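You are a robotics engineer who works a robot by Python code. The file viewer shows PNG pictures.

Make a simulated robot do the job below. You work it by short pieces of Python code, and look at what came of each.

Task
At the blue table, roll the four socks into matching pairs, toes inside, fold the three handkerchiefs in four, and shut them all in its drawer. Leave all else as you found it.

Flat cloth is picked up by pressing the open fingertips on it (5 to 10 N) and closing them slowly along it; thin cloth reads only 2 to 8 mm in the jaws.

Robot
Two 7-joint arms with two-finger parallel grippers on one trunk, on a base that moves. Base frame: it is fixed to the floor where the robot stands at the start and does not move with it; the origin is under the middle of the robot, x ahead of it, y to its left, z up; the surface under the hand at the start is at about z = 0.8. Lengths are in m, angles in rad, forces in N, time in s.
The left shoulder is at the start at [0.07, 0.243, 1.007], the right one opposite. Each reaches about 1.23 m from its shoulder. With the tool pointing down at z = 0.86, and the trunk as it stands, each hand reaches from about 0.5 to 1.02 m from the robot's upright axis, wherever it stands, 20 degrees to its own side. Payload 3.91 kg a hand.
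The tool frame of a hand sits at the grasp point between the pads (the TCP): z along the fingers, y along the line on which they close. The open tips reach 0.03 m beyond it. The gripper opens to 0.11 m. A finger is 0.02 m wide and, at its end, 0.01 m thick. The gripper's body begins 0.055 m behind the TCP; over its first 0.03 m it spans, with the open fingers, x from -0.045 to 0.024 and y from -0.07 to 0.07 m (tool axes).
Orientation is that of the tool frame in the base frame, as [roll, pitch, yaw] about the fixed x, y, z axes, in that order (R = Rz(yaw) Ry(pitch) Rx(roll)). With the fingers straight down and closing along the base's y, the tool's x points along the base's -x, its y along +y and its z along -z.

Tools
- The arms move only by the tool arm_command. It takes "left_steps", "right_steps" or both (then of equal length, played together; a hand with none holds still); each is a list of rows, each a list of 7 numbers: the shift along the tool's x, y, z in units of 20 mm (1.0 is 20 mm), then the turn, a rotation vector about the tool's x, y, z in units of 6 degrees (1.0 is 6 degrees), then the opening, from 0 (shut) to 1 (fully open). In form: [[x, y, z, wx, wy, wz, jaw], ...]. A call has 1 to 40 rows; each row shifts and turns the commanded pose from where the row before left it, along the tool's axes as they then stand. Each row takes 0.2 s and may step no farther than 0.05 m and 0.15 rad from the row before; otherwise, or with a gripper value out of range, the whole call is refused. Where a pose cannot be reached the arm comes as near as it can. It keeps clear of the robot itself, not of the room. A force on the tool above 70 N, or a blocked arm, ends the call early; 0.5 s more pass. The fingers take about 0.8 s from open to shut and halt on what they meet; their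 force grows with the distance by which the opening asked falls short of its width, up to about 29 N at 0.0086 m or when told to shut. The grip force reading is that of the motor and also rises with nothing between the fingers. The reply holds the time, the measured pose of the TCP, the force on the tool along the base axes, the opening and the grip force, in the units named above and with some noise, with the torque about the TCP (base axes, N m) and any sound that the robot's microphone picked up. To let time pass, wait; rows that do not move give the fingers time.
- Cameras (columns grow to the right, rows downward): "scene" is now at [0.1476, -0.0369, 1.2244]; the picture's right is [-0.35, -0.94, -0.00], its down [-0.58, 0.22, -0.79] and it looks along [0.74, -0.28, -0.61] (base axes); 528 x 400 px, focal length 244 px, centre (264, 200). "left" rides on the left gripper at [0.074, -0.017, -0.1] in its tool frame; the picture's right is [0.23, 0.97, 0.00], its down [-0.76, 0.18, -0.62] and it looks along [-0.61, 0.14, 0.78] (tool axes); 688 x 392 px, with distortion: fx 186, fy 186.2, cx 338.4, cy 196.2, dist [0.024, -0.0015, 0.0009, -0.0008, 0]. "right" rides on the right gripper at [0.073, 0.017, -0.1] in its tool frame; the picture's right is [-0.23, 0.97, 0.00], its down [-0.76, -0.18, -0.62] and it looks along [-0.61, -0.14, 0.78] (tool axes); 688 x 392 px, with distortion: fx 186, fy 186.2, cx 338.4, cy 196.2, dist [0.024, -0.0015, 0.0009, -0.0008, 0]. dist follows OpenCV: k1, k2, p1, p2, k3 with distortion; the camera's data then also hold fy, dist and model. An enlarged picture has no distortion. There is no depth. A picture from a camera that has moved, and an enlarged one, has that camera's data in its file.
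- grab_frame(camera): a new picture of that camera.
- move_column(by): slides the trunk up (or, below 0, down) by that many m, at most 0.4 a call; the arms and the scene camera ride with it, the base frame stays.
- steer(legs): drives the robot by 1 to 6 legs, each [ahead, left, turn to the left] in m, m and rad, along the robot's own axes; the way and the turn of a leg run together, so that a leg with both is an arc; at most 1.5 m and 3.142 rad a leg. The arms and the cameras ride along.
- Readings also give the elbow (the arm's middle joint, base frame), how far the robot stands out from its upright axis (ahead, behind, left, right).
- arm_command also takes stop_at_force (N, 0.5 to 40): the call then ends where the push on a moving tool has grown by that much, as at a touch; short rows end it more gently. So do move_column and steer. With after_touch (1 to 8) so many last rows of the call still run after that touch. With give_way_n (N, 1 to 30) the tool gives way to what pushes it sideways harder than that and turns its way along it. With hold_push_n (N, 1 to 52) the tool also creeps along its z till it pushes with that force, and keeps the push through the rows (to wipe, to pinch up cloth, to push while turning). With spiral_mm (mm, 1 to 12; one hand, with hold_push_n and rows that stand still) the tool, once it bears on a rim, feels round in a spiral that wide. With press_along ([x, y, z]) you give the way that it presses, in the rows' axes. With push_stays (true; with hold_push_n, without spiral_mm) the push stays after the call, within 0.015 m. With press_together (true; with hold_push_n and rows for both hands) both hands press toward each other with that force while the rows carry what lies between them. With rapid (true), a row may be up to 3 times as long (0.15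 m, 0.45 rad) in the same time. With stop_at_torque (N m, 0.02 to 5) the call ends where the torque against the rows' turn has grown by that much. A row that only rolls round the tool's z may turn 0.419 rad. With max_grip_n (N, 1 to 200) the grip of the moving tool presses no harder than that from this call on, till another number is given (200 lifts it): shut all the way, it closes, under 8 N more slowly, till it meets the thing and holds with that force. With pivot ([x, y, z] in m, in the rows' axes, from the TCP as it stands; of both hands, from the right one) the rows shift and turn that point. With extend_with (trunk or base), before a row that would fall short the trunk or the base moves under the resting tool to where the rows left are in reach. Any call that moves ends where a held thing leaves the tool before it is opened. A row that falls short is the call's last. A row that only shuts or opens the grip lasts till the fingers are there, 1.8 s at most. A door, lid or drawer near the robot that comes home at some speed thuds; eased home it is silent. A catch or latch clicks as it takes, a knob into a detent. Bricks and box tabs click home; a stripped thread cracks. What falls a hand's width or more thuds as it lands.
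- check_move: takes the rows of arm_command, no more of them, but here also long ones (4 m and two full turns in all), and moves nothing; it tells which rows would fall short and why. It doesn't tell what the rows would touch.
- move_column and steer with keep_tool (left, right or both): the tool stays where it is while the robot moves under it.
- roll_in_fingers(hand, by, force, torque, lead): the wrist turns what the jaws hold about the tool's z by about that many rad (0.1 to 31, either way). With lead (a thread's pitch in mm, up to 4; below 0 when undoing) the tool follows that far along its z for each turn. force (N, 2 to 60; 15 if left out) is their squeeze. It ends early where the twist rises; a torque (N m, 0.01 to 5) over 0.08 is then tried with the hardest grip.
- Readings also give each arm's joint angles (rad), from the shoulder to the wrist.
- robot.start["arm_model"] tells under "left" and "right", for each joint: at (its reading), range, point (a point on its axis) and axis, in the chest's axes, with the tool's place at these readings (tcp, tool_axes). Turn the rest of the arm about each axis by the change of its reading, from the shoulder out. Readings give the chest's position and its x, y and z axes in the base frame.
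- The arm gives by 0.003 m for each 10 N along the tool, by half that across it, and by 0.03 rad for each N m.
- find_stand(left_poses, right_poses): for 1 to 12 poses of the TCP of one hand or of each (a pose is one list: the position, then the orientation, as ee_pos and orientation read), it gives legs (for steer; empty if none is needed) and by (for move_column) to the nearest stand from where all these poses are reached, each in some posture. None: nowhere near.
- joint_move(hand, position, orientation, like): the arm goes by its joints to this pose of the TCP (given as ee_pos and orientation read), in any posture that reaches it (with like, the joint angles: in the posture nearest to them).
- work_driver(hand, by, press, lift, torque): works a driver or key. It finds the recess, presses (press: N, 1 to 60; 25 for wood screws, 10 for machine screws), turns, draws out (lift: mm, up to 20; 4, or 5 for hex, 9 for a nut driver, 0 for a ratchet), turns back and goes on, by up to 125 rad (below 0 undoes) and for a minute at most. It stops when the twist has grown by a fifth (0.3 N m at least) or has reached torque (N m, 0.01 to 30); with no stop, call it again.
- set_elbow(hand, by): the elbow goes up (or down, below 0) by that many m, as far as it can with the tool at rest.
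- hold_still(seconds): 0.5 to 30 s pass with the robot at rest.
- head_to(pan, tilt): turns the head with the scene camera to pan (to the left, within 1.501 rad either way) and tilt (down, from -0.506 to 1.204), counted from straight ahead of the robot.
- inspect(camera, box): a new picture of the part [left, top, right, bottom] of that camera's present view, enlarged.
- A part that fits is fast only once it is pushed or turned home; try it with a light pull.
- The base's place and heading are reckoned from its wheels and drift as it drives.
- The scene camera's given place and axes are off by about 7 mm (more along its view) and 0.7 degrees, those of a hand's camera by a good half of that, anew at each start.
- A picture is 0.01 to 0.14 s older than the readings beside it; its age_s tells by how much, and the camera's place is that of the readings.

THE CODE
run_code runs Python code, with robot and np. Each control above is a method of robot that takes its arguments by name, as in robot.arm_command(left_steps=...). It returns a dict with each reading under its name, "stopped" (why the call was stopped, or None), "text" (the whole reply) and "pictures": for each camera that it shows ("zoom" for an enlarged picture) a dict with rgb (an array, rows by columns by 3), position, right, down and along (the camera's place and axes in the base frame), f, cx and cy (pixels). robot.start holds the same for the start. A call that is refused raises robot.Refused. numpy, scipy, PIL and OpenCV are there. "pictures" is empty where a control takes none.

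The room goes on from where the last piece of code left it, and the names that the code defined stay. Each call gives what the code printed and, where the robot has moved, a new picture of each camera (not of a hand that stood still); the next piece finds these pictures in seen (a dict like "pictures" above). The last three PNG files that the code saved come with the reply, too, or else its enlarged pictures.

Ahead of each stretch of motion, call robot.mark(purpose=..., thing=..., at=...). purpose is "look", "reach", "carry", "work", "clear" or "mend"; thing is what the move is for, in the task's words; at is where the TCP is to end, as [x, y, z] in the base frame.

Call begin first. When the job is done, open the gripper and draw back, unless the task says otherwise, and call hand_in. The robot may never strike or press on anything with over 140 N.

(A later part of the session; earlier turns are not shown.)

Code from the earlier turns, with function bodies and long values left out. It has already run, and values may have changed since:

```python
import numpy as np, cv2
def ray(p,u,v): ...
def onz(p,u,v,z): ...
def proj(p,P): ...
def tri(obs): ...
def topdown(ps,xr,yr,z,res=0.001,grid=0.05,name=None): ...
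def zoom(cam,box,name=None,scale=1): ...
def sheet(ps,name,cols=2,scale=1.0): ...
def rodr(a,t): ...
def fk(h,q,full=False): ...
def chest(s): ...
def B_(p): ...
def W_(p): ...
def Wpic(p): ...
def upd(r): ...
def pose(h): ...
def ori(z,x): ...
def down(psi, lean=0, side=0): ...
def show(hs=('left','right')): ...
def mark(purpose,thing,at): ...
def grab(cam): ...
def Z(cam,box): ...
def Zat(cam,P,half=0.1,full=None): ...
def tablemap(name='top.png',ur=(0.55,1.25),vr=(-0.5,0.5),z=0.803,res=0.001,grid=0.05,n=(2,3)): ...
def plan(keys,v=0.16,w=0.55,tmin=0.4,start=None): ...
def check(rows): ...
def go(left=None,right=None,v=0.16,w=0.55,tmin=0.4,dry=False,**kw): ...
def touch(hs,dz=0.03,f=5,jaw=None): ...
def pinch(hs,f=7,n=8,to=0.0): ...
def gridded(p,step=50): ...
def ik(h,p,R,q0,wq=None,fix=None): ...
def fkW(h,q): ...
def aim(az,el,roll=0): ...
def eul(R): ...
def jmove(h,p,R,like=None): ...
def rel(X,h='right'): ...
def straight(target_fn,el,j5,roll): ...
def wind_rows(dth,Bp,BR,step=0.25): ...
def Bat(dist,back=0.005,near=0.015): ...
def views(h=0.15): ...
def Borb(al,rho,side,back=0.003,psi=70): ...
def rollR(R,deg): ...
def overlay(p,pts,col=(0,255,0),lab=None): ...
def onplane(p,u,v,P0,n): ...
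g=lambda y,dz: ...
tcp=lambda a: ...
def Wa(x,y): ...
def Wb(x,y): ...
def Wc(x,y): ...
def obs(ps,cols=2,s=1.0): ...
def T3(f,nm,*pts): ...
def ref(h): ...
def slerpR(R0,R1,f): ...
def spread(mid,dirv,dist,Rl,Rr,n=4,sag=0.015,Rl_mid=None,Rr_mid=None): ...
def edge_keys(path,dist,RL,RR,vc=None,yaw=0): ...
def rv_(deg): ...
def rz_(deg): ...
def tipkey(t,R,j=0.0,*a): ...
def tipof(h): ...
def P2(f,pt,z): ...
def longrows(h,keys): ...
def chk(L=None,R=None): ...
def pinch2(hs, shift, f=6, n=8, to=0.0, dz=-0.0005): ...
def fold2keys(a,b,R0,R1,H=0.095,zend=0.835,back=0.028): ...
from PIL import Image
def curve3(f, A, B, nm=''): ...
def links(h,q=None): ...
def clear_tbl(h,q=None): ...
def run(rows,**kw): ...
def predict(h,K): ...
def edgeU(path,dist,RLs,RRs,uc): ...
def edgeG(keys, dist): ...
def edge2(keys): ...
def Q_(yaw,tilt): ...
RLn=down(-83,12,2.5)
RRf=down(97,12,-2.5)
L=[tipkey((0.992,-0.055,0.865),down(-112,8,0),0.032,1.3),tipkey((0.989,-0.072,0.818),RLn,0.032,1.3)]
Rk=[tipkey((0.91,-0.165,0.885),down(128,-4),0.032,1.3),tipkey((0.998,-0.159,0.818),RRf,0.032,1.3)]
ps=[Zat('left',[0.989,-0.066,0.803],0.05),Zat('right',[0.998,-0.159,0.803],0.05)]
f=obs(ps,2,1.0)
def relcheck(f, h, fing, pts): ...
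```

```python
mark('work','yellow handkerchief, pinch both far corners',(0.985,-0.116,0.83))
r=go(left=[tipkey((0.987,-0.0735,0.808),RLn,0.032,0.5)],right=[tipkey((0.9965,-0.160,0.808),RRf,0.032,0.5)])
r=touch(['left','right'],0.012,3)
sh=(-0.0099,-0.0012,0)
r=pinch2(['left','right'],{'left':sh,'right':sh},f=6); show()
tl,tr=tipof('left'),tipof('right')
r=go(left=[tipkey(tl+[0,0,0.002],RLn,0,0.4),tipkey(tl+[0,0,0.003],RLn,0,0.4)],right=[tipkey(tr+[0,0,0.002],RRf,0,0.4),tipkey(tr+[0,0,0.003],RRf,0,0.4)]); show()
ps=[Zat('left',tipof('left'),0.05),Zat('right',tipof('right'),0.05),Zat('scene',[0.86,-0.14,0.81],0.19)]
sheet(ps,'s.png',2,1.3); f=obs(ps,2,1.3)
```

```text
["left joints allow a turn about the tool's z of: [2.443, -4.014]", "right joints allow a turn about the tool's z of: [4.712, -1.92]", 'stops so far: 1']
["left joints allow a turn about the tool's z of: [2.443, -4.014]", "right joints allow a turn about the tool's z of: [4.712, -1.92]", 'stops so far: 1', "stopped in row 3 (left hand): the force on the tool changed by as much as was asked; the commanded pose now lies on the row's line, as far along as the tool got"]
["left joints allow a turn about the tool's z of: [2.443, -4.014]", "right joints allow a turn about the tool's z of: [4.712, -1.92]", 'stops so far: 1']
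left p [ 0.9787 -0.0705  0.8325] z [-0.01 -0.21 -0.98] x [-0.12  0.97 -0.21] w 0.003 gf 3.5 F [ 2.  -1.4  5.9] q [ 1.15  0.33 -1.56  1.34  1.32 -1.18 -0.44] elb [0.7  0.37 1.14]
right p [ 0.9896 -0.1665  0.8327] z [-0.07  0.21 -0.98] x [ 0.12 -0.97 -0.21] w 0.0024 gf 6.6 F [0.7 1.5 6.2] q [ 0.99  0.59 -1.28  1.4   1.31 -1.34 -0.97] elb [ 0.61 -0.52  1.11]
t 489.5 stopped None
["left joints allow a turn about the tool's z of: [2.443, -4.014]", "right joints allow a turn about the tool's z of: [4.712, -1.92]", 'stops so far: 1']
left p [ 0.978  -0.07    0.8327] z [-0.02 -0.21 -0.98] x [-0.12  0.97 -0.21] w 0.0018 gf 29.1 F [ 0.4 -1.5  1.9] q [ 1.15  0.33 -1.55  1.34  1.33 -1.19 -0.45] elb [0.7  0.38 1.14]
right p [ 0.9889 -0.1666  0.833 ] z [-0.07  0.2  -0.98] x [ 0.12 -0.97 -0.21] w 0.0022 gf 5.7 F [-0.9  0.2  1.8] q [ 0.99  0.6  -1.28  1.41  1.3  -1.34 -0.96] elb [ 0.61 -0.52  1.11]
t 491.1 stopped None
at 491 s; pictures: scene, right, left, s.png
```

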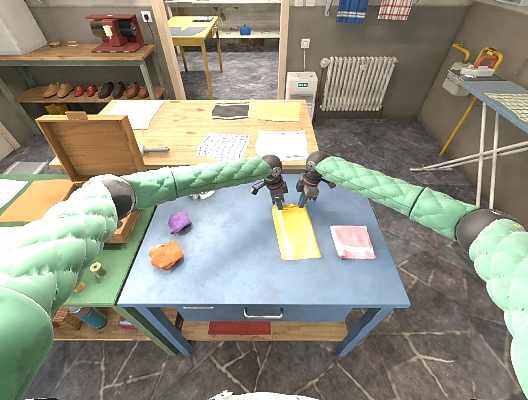

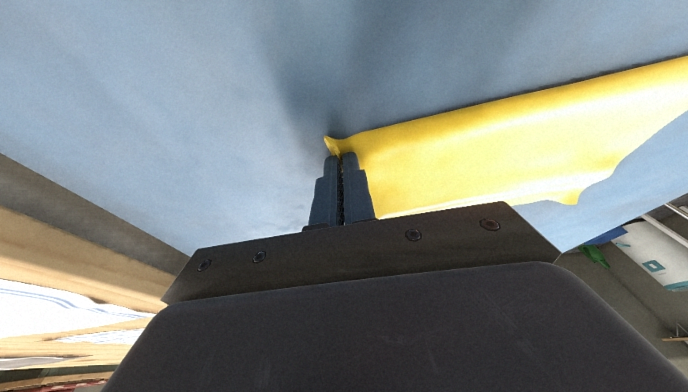

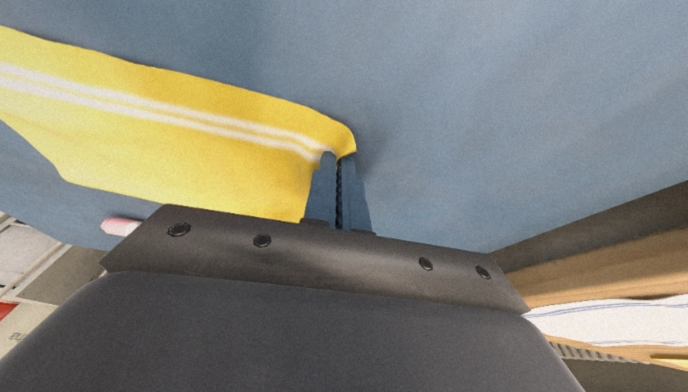

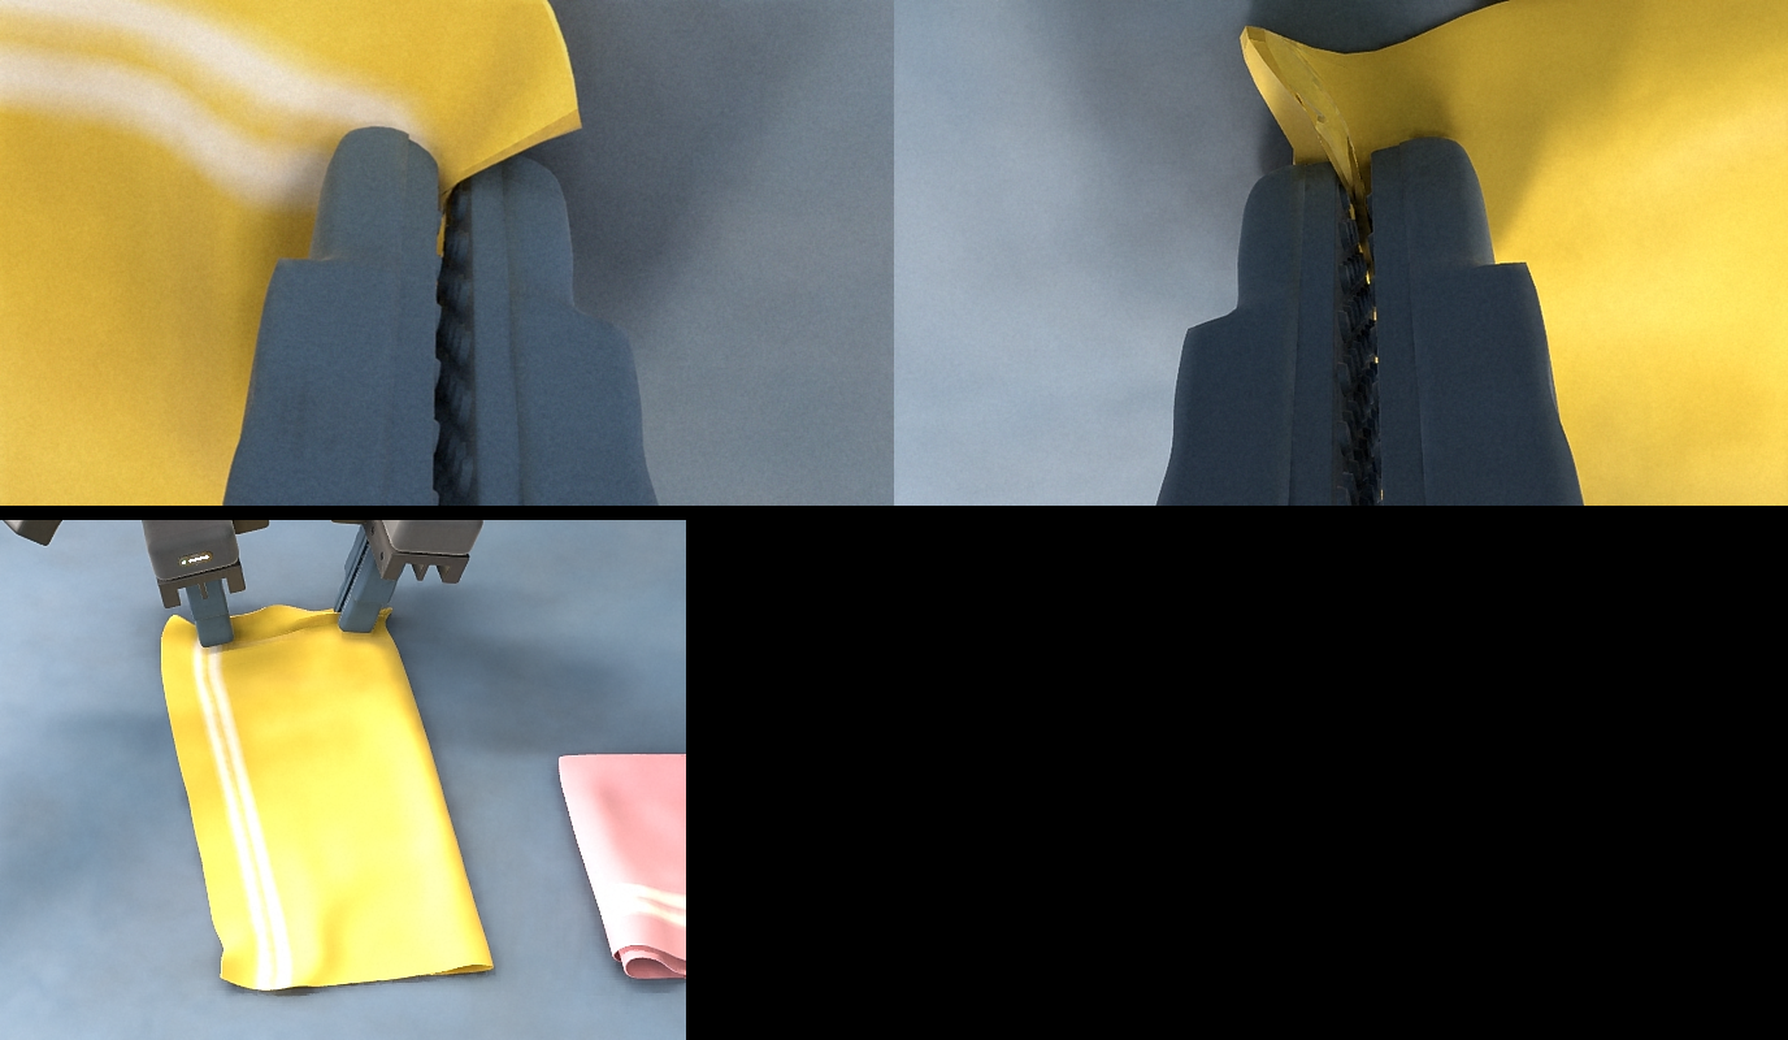

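```python
N=[onz(x[0],*x[1:],z) for x,z in zip(f((221,977),(493,967)),(0.803,0.806))]; print(np.round(N,4),tl,tr)
e=(N[0]-N[1]); e[2]=0; e/=np.linalg.norm(e); nrm=np.array([e[1],-e[0],0]); yaw=np.degrees(np.arctan2(e[1],e[0]))-90; print('yaw',yaw)
dd=np.linalg.norm((tl-tr)[:2])
bR=N[1]+e*0.023+nrm*0.013; bL=bR+e*dd; bR[2]=bL[2]=0.812; print(bL,bR)
yw=float(np.clip(yaw,0,7))
RLe=down(-90+yw,12,-15); RRe=down(90+yw,12,15); print(RLe[:,2],RRe[:,2])
L=fold2keys(tl,bL,RLn,RLe,H=0.10); Rk=fold2keys(tr,bR,RRf,RRe,H=0.10)
L=[(k[0],k[1],k[2],k[3]*1.3) for k in L]; Rk=[(k[0],k[1],k[2],k[3]*1.3) for k in Rk]
go(left=L,right=Rk,dry=True); predict('left',L); predict('right',Rk)
mark('work','yellow handkerchief, second fold',(0.78,-0.14,0.865))
r=go(left=L,right=Rk); show()
ps=[Z('left',[200,60,480,220]),Z('right',[200,60,480,220]),Zat('scene',[0.81,-0.14,0.81],0.11)]
sheet(ps,'s.png',2,1.3); f=obs(ps,2,1.3)
```

```text
[[ 0.7422 -0.0677  0.803 ]
 [ 0.7454 -0.2064  0.806 ]] [ 0.97837233 -0.07678551  0.80317469] [ 0.98755776 -0.16034853  0.80341485]
yaw 1.3530929974460548
[ 0.75589371 -0.09901284  0.812     ] [ 0.75787883 -0.18305573  0.812     ]
[ 0.26348916 -0.19465959 -0.94481803] [ 0.25400459  0.20688296 -0.94481803]
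17 rows; every row is in reach
left [ 1.18  0.39 -1.56  1.54  1.26 -1.22 -0.3 ] [0.7  0.41 1.16] (0.277, 0.277)
left [ 1.2   0.45 -1.57  1.78  1.13 -1.26 -0.11] [0.7  0.44 1.17] (0.32, 0.32)
left [ 1.15  0.46 -1.62  1.9   0.93 -1.26  0.01] [0.68 0.44 1.15] (0.288, 0.288)
left [ 1.1   0.46 -1.67  1.94  0.78 -1.25  0.08] [0.67 0.44 1.12] (0.248, 0.248)
right [ 0.99  0.69 -1.27  1.62  1.27 -1.36 -0.83] [ 0.59 -0.57  1.13] (0.277, 0.277)
right [ 0.96  0.82 -1.25  1.89  1.18 -1.34 -0.64] [ 0.55 -0.62  1.14] (0.32, 0.32)
right [ 0.87  0.88 -1.26  2.03  0.99 -1.25 -0.5 ] [ 0.51 -0.64  1.13] (0.288, 0.288)
right [ 0.78  0.92 -1.28  2.09  0.83 -1.18 -0.41] [ 0.48 -0.65  1.11] (0.248, 0.248)
["left joints allow a turn about the tool's z of: [3.84, -4.014]", "right joints allow a turn about the tool's z of: [4.538, -3.316]", 'stops so far: 1']
left p [ 0.7756 -0.0902  0.8627] z [ 0.26 -0.2  -0.94] x [-0.03  0.98 -0.21] w 0.0018 gf 29.0 F [ 0.4 -1.   0.3] q [ 1.11  0.46 -1.68  1.93  0.78 -1.24  0.09] elb [0.67 0.44 1.13]
right p [ 0.7785 -0.1863  0.8643] z [ 0.25  0.2  -0.95] x [ 0.03 -0.98 -0.2 ] w 0.0022 gf 5.5 F [-0.3 -0.3 -0.3] q [ 0.79  0.92 -1.29  2.08  0.85 -1.19 -0.42] elb [ 0.48 -0.65  1.11]
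t 495.0 stopped None
at 495 s; pictures: scene, right, left, s.png
```

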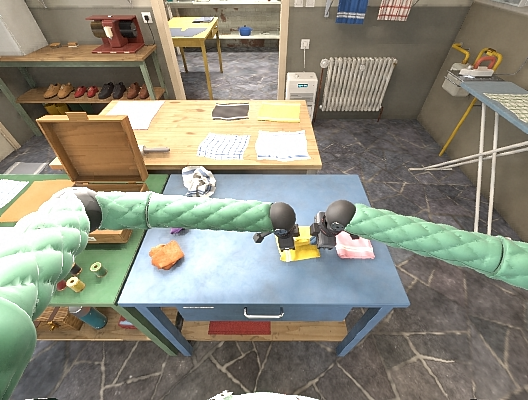

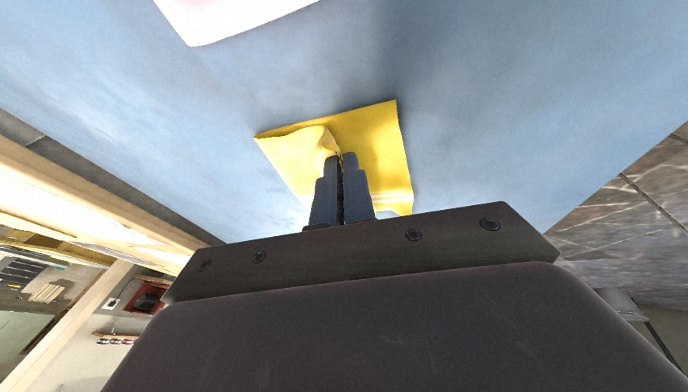

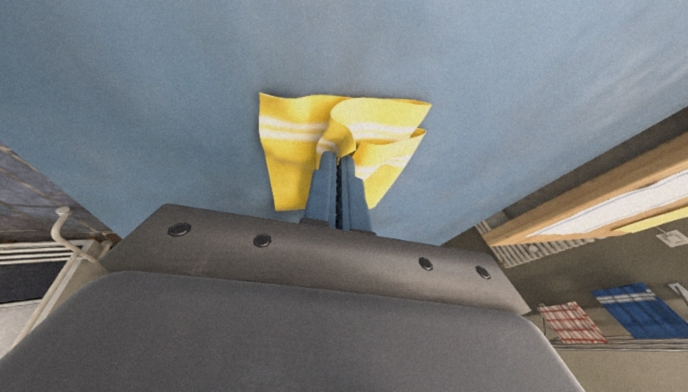

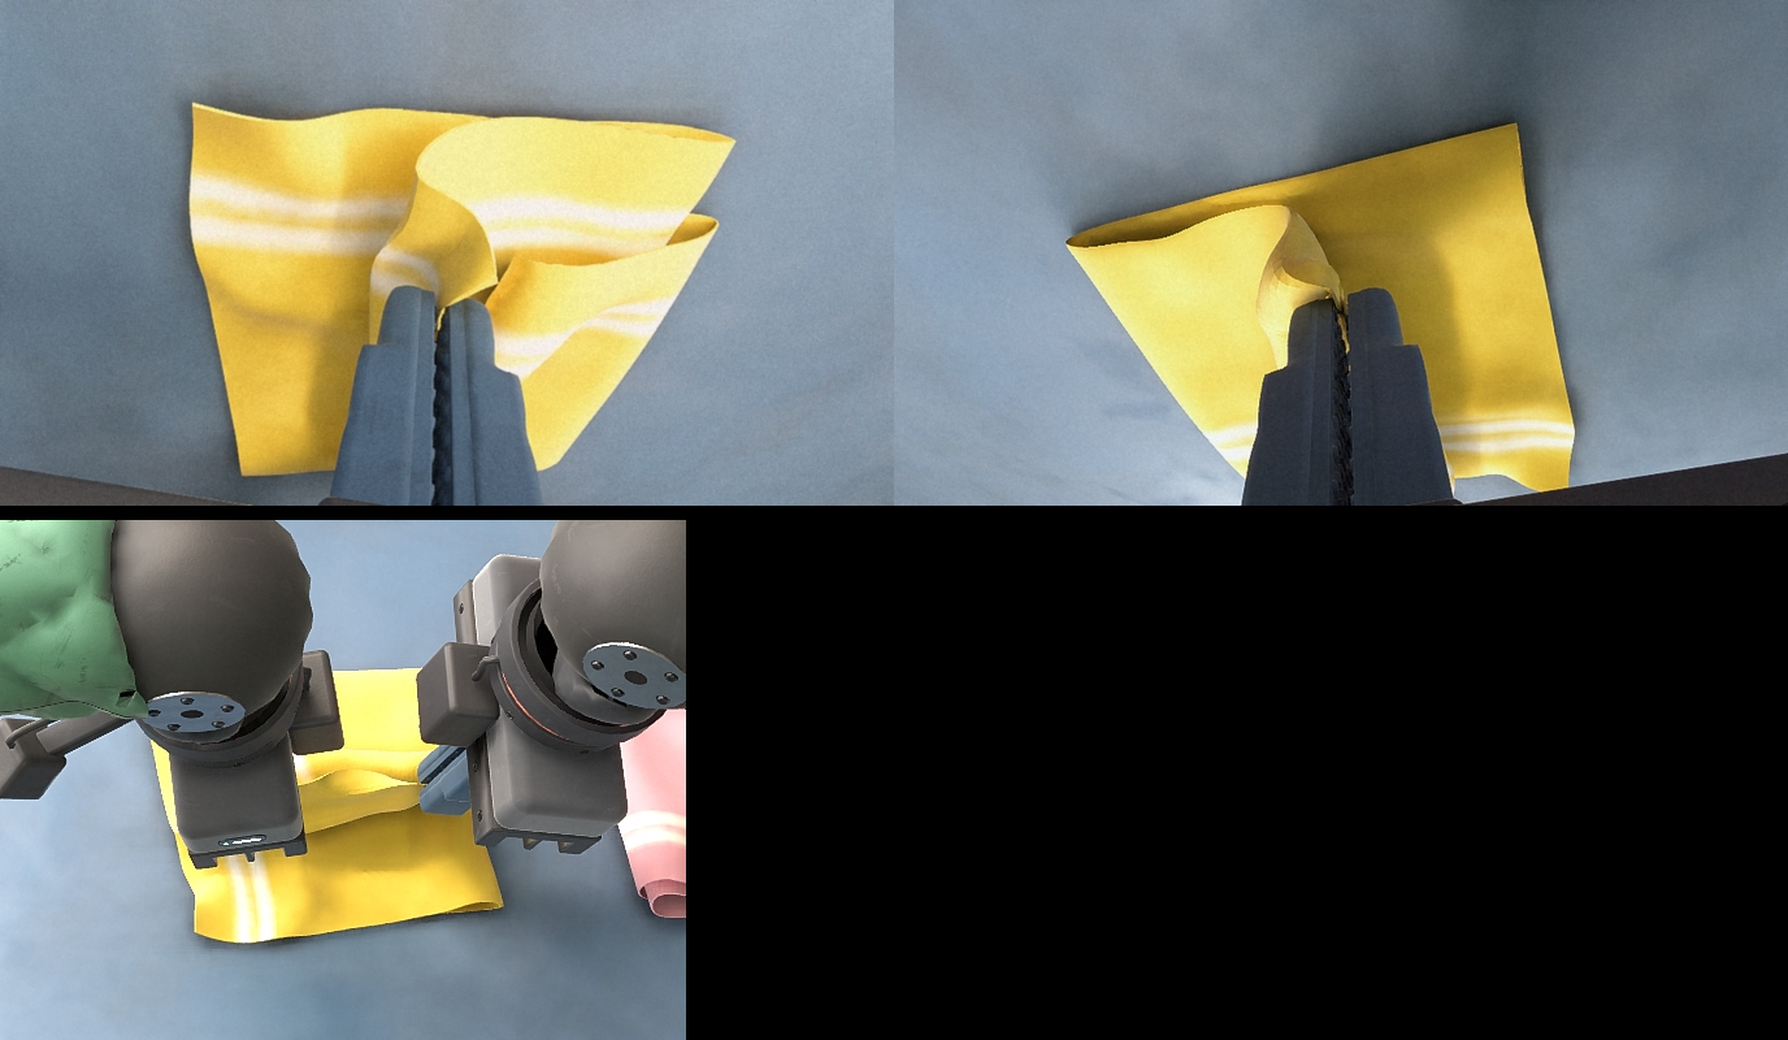

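```python
for x,z in zip(f((193,103),(1517,124),(735,141),(717,222),(1066,243),(196,933),(502,905)),(0.804,0.805,0.808,0.808,0.808,0.804,0.805)): print(np.round(onz(x[0],*x[1:],z),4))
print(tipof('left'),tipof('right'))
ps=[Z('left',[300,115,415,180]),Z('right',[275,110,390,175]),Zat('scene',[0.79,-0.13,0.83],0.03),Z('right',[290,170,440,255])]
sheet(ps,'s.png',2,1.3); f=obs(ps,2,1.3)
```

```text
[ 0.7257 -0.0644  0.804 ]
[ 0.7417 -0.2115  0.805 ]
[ 0.8529 -0.0435  0.808 ]
[ 0.8651 -0.0652  0.808 ]
[ 0.871  -0.1983  0.808 ]
[ 0.733  -0.0671  0.804 ]
[ 0.7458 -0.2062  0.805 ]
[ 0.78346309 -0.09607631  0.83436041] [ 0.78589582 -0.18017637  0.83586166]
at 495 s; pictures: s.png
```

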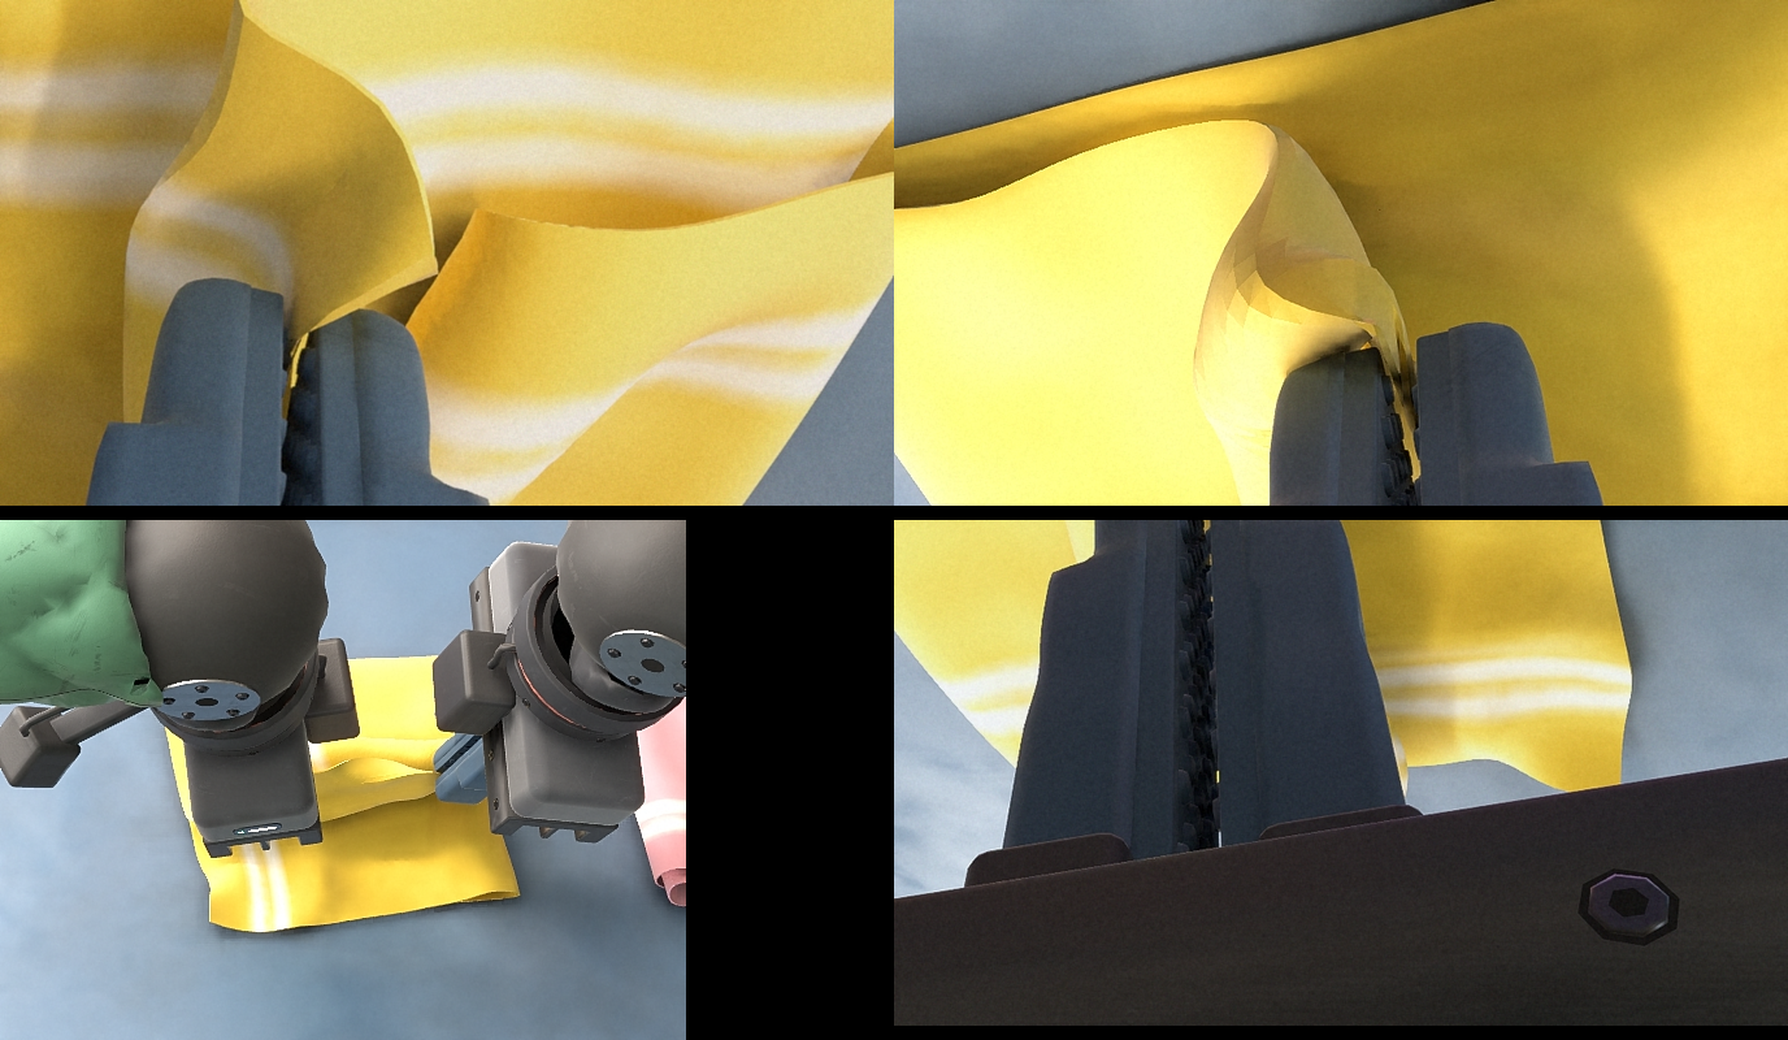

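```python
RLe2=down(-86,12,-33); RRe2=down(94,12,33)
r=go(left=[tipkey((0.742,-0.098,0.814),RLe2,0,1.2)],right=[tipkey((0.751,-0.184,0.814),RRe2,0,1.2)]); show()
ps=[Z('left',[200,60,480,220]),Z('right',[200,60,480,220])]
sheet(ps,'s.png',2,1.3); f=obs(ps,2,1.3)
```

```text
["left joints allow a turn about the tool's z of: [4.189, -3.84]", "right joints allow a turn about the tool's z of: [4.538, -3.665]", 'stops so far: 1']
left p [ 0.7254 -0.0947  0.8393] z [ 0.56 -0.14 -0.82] x [-0.07  0.98 -0.21] w 0.0018 gf 29.3 F [ 0.6 -3.1  0.7] q [ 1.03  0.42 -1.78  2.03  0.3  -1.4   0.37] elb [0.65 0.42 1.09]
right p [ 0.7349 -0.1903  0.8388] z [ 0.54  0.21 -0.82] x [ 0.06 -0.98 -0.21] w 0.0022 gf 5.8 F [-0.4  1.5  0. ] q [ 0.63  0.97 -1.31  2.19  0.33 -1.05 -0.2 ] elb [ 0.42 -0.67  1.09]
t 496.7 stopped None
at 497 s; pictures: scene, right, left, s.png
```

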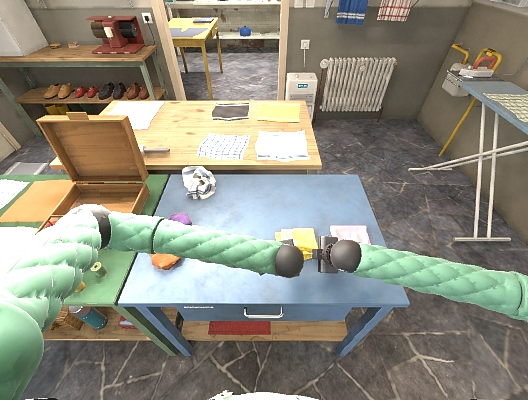

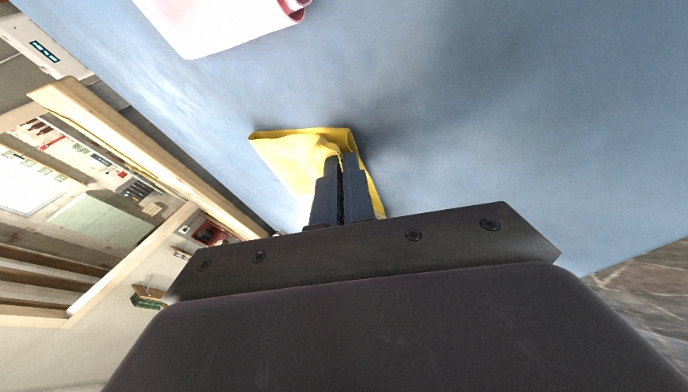

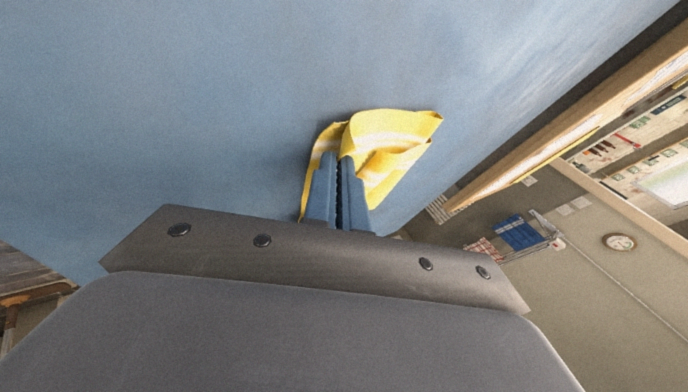

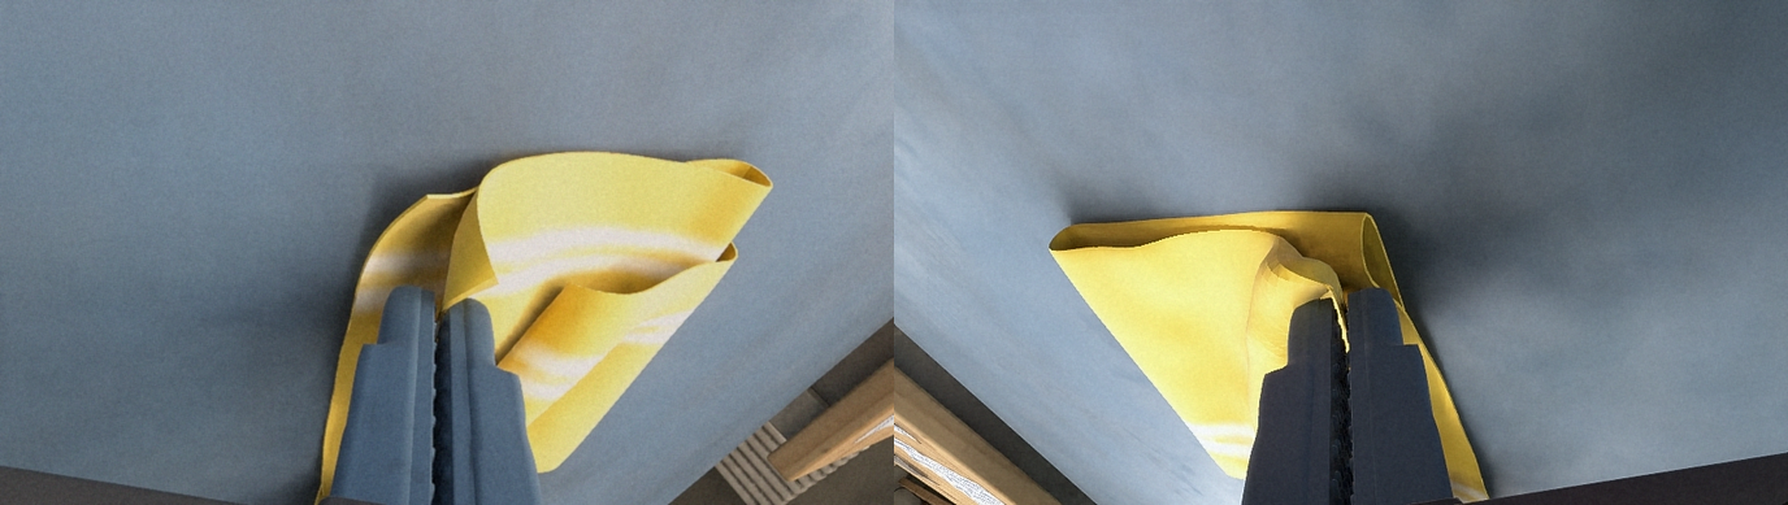

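```python
tl,tr=tipof('left'),tipof('right')
mark('clear','yellow handkerchief',(0.74,-0.14,0.89))
L=[tipkey(tl+[-0.004,0,0.003],RLe2,0.02,0.6),tipkey(tl+[-0.022,0.004,0.03],down(-86,10,-26),0.026,0.6),tipkey((0.755,-0.085,0.865),down(-86,6,-8),0.026,0.7)]
Rk=[tipkey(tr+[-0.004,0,0.003],RRe2,0.02,0.6),tipkey(tr+[-0.022,-0.006,0.03],down(94,14,26),0.026,0.6),tipkey((0.76,-0.225,0.88),down(92,22,8),0.026,0.7)]
r=go(left=L,right=Rk); show()
ps=[Zat('left',[0.79,-0.11,0.805],0.1),Zat('right',[0.79,-0.14,0.805],0.1),Zat('scene',[0.80,-0.14,0.805],0.1)]
sheet(ps,'s.png',2,1.3); f=obs(ps,2,1.3)
```

```text
["left joints allow a turn about the tool's z of: [3.491, -3.84]", "right joints allow a turn about the tool's z of: [3.665, -2.443]", 'stops so far: 1']
left p [ 0.7506 -0.0816  0.8941] z [ 0.15 -0.09 -0.98] x [-0.07  0.99 -0.11] w 0.0258 gf 0.0 F [ 0.1 -0.1  0. ] q [ 1.13  0.44 -1.64  1.97  0.95 -1.4   0.09] elb [0.68 0.44 1.14]
right p [ 0.7559 -0.2364  0.9073] z [ 0.12  0.38 -0.92] x [ 0.03 -0.93 -0.38] w 0.0262 gf 0.0 F [-0.8 -1.2 -0.1] q [ 0.83  1.08 -1.27  2.12  1.2  -1.04 -0.6 ] elb [ 0.44 -0.71  1.17]
t 499.2 stopped None
at 499 s; pictures: scene, right, left, s.png
```

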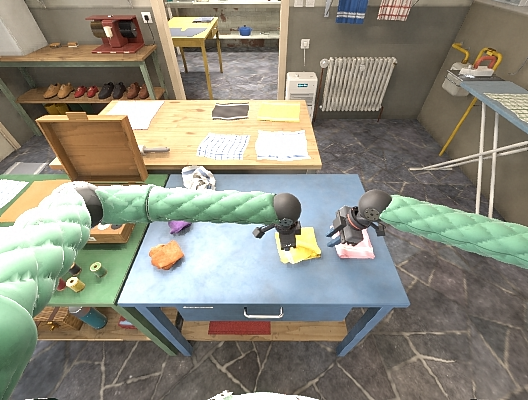

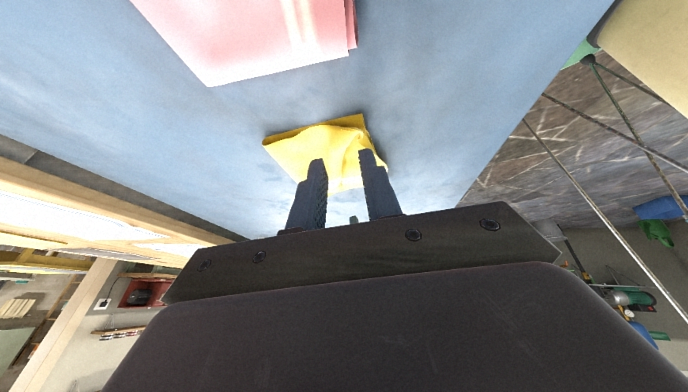

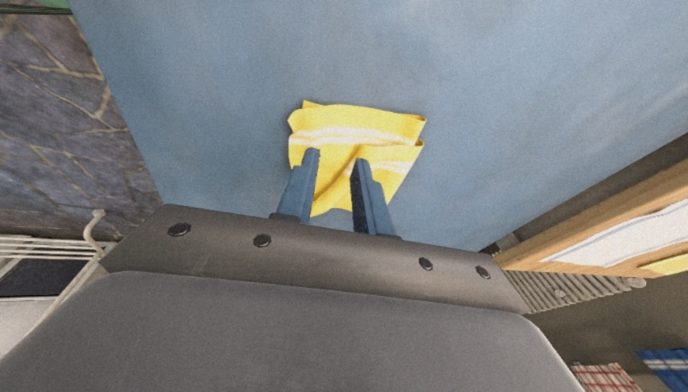

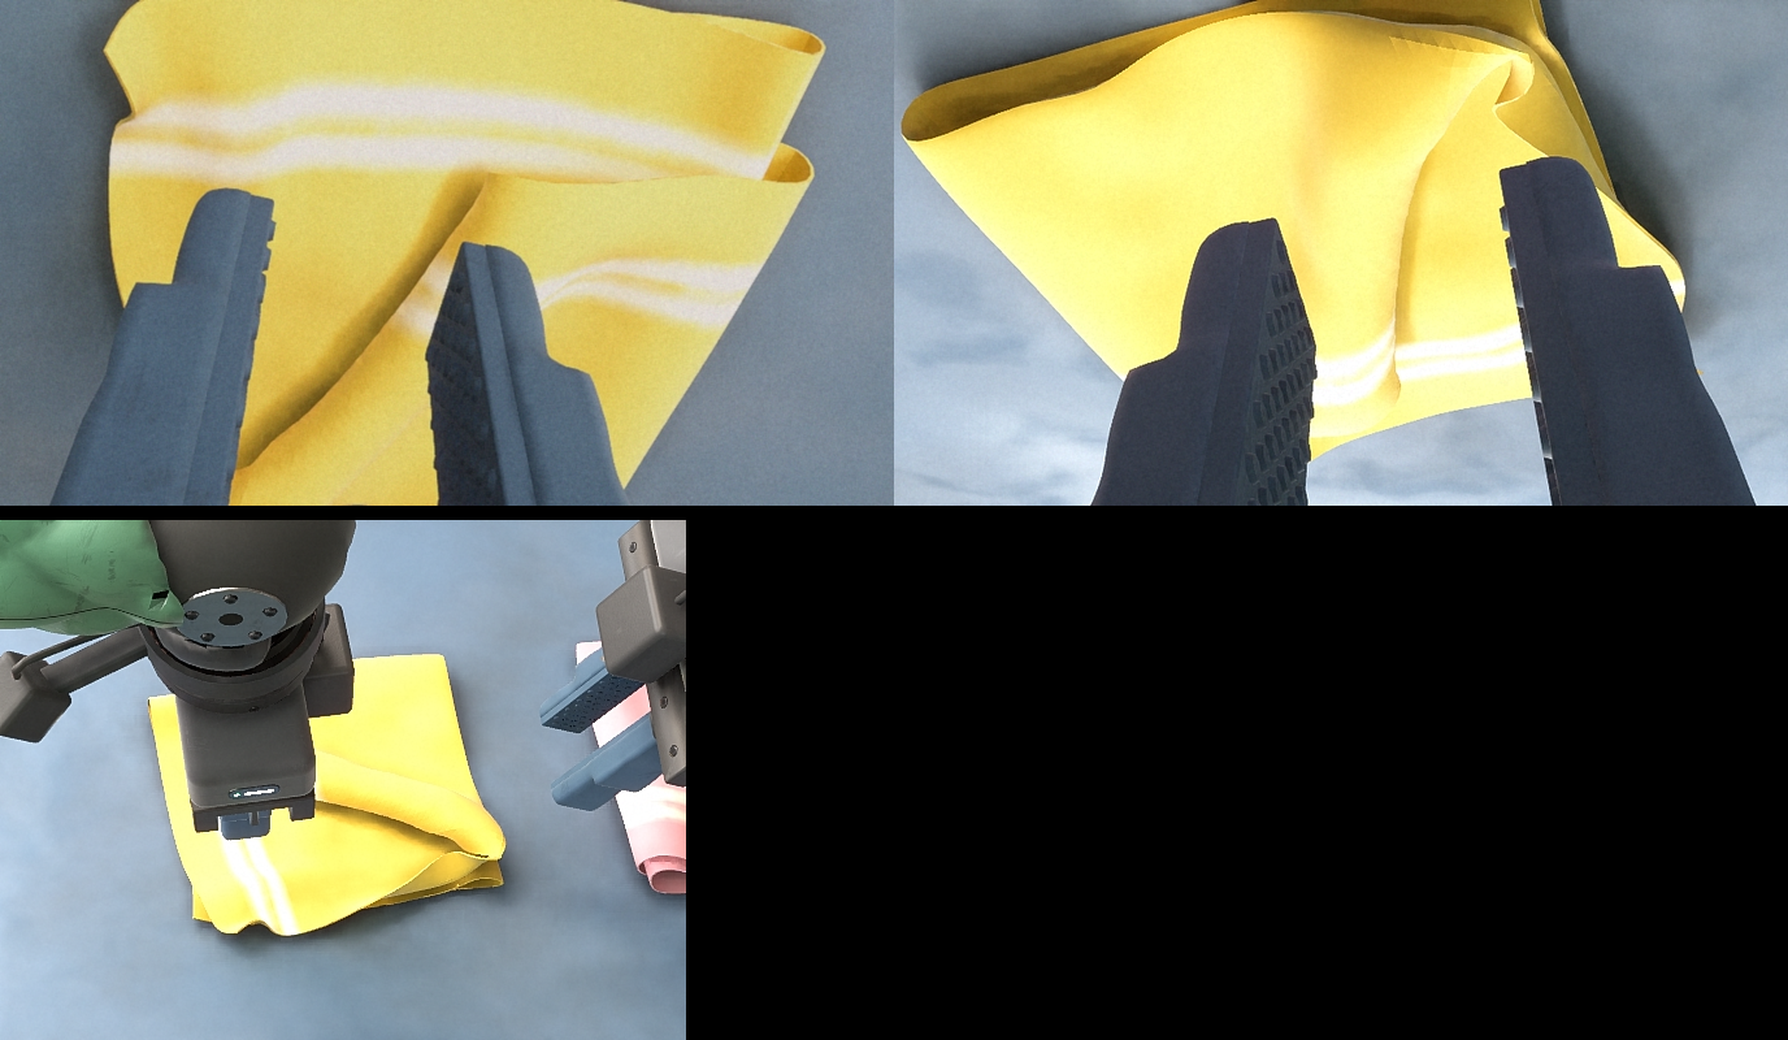

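```python
mark('reach','white handkerchief, standing corner',(1.05,0.18,0.92))
L=[tipkey((0.90,0.06,0.92),down(-50,5),0.026,1.3),tipkey((1.045,0.19,0.885),down(-20,8),0.026,1.5)]
Rk=[tipkey((0.87,-0.14,0.92),down(80,35),0.026,1.3),tipkey((0.99,0.0,0.905),down(70,52),0.026,1.5)]
go(left=L,right=Rk,dry=True,v=0.2); predict('left',L); predict('right',Rk)
```

```text
14 rows; every row is in reach
left [ 1.17  0.62 -1.45  1.79  1.2  -1.44  0.29] [0.65 0.52 1.18] (0.346, 0.346)
left [ 1.15  0.65 -1.38  1.46  1.18 -1.33  0.46] [0.64 0.53 1.18] (0.31, 0.31)
right [ 0.88  0.87 -1.18  1.89  1.42 -1.01 -0.56] [ 0.52 -0.64  1.13] (0.306, 0.306)
right [ 0.85  0.59 -1.12  1.61  1.39 -0.75 -0.53] [ 0.58 -0.52  1.06] (0.239, 0.247)
at 499 s; pictures: scene
```

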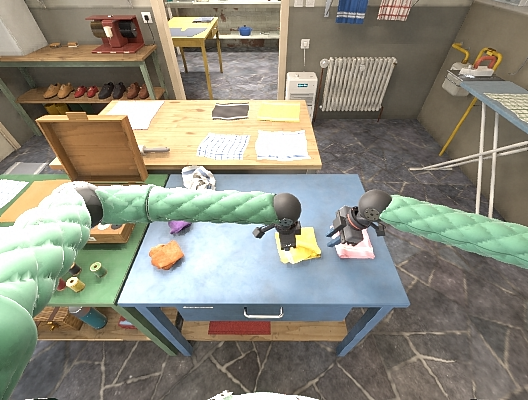

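```python
r=go(left=L,right=Rk,v=0.2); show()
ps=[Zat('left',[1.08,0.22,0.825],0.06),Zat('right',[1.08,0.22,0.825],0.07),Zat('scene',[1.08,0.24,0.82],0.09),Zat('scene',[0.80,-0.13,0.805],0.1)]
sheet(ps,'s.png',2,1.3); f=obs(ps,2,1.3)
```

```text
["left joints allow a turn about the tool's z of: [3.491, -3.491]", "right joints allow a turn about the tool's z of: [3.665, -2.443]", 'stops so far: 1']
left p [1.0417 0.1914 0.9142] z [ 0.13 -0.05 -0.99] x [-0.93  0.34 -0.14] w 0.0258 gf 0.1 F [ 0.3 -0.2 -0.1] q [ 1.14  0.65 -1.37  1.46  1.17 -1.34  0.46] elb [0.64 0.53 1.17]
right p [ 0.9816 -0.0215  0.923 ] z [ 0.27  0.74 -0.62] x [-0.21 -0.58 -0.78] w 0.0262 gf 0.1 F [-0.6 -0.5 -0.2] q [ 0.86  0.6  -1.14  1.62  1.39 -0.74 -0.52] elb [ 0.58 -0.53  1.06]
t 502.9 stopped None
at 503 s; pictures: scene, right, left, s.png
```

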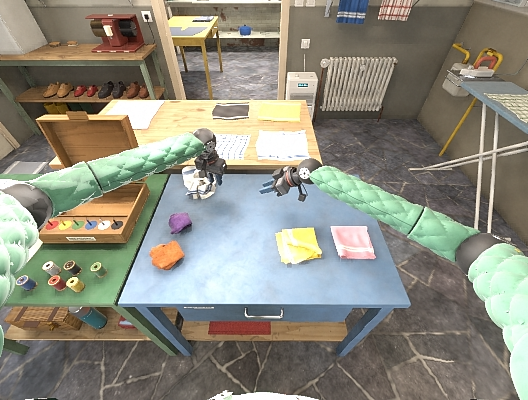

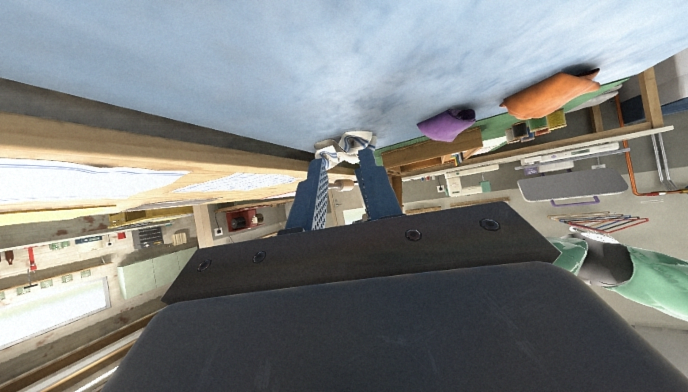

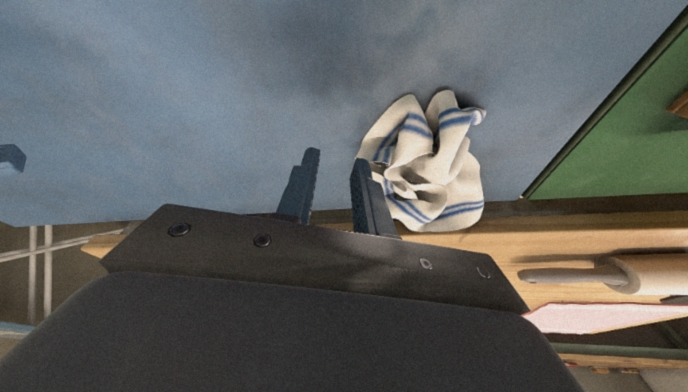

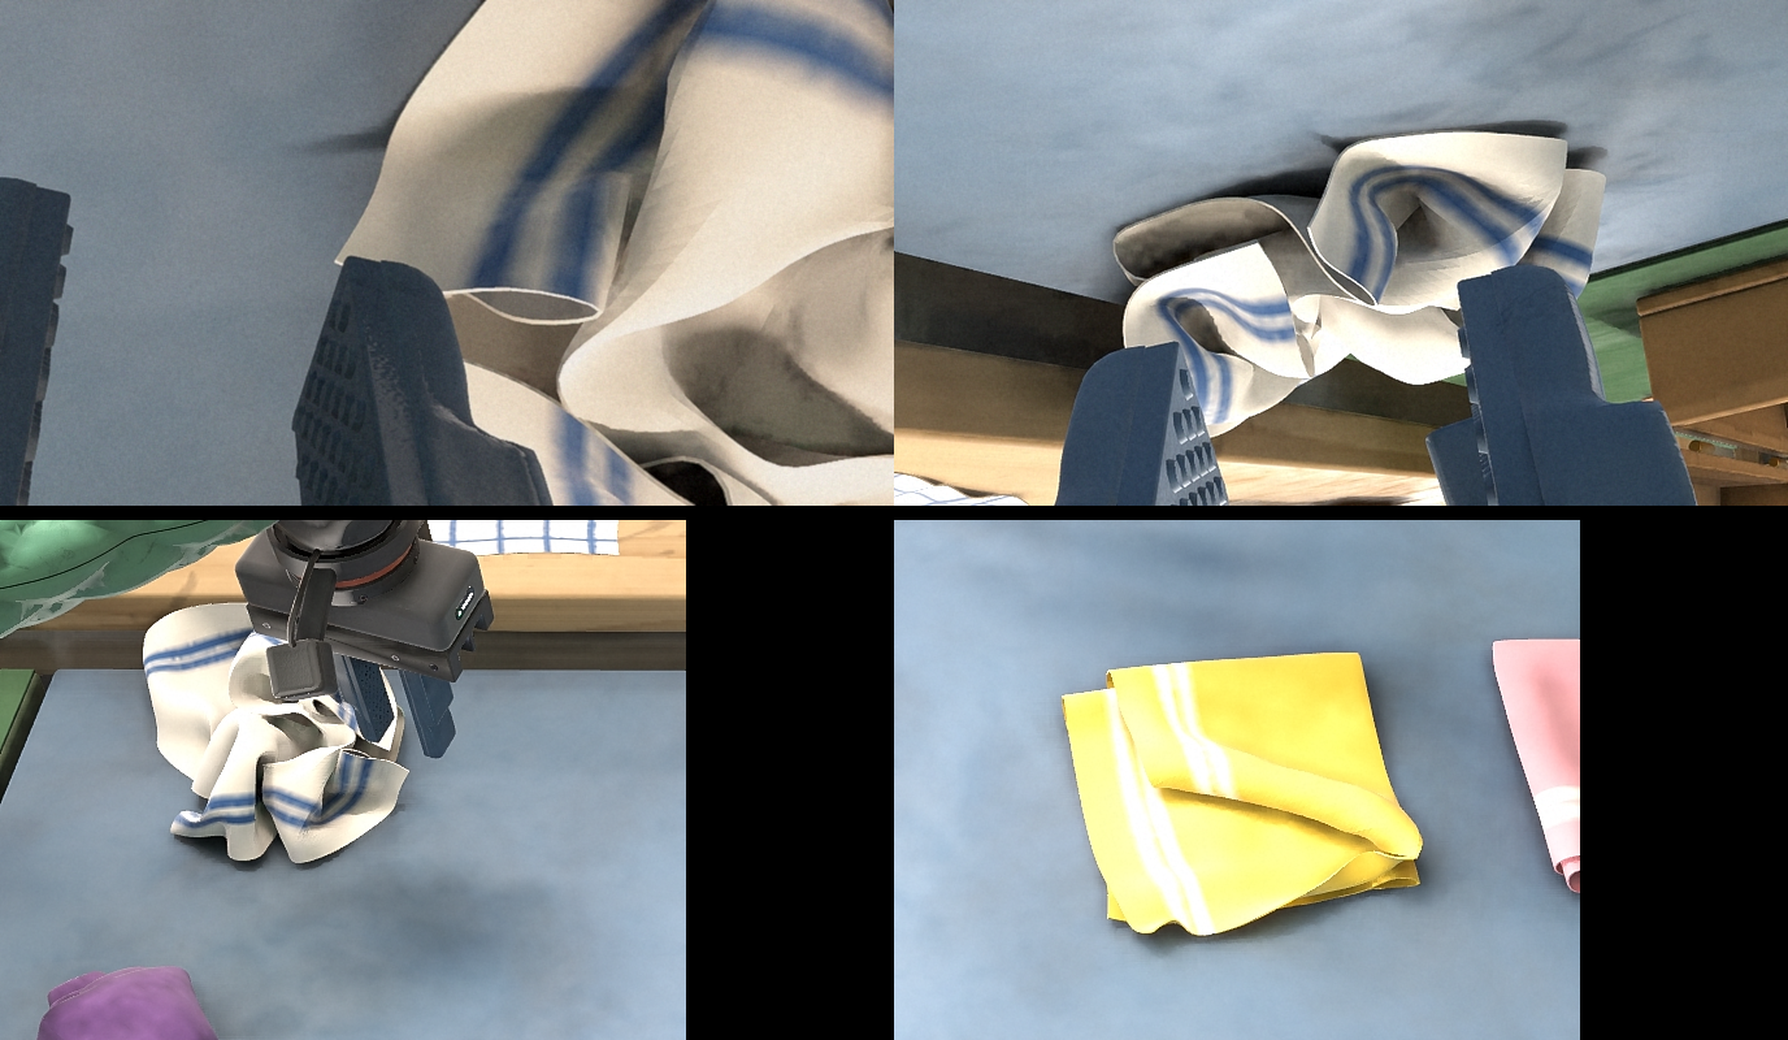

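```python
ps=[Z('left',[335,120,450,185]),Z('right',[305,115,400,169]),Zat('scene',[1.08,0.22,0.82],0.04),Z('left',[380,80,500,148])]
sheet(ps,'s.png',2,1.3); f=obs(ps,2,1.3)
big=[Image.fromarray(ps[1]['rgb'][80:300,220:520]).resize((1200,880),Image.LANCZOS)]
big[0].save('s1.png')
```

```text
at 503 s; pictures: s.png, s1.png
```

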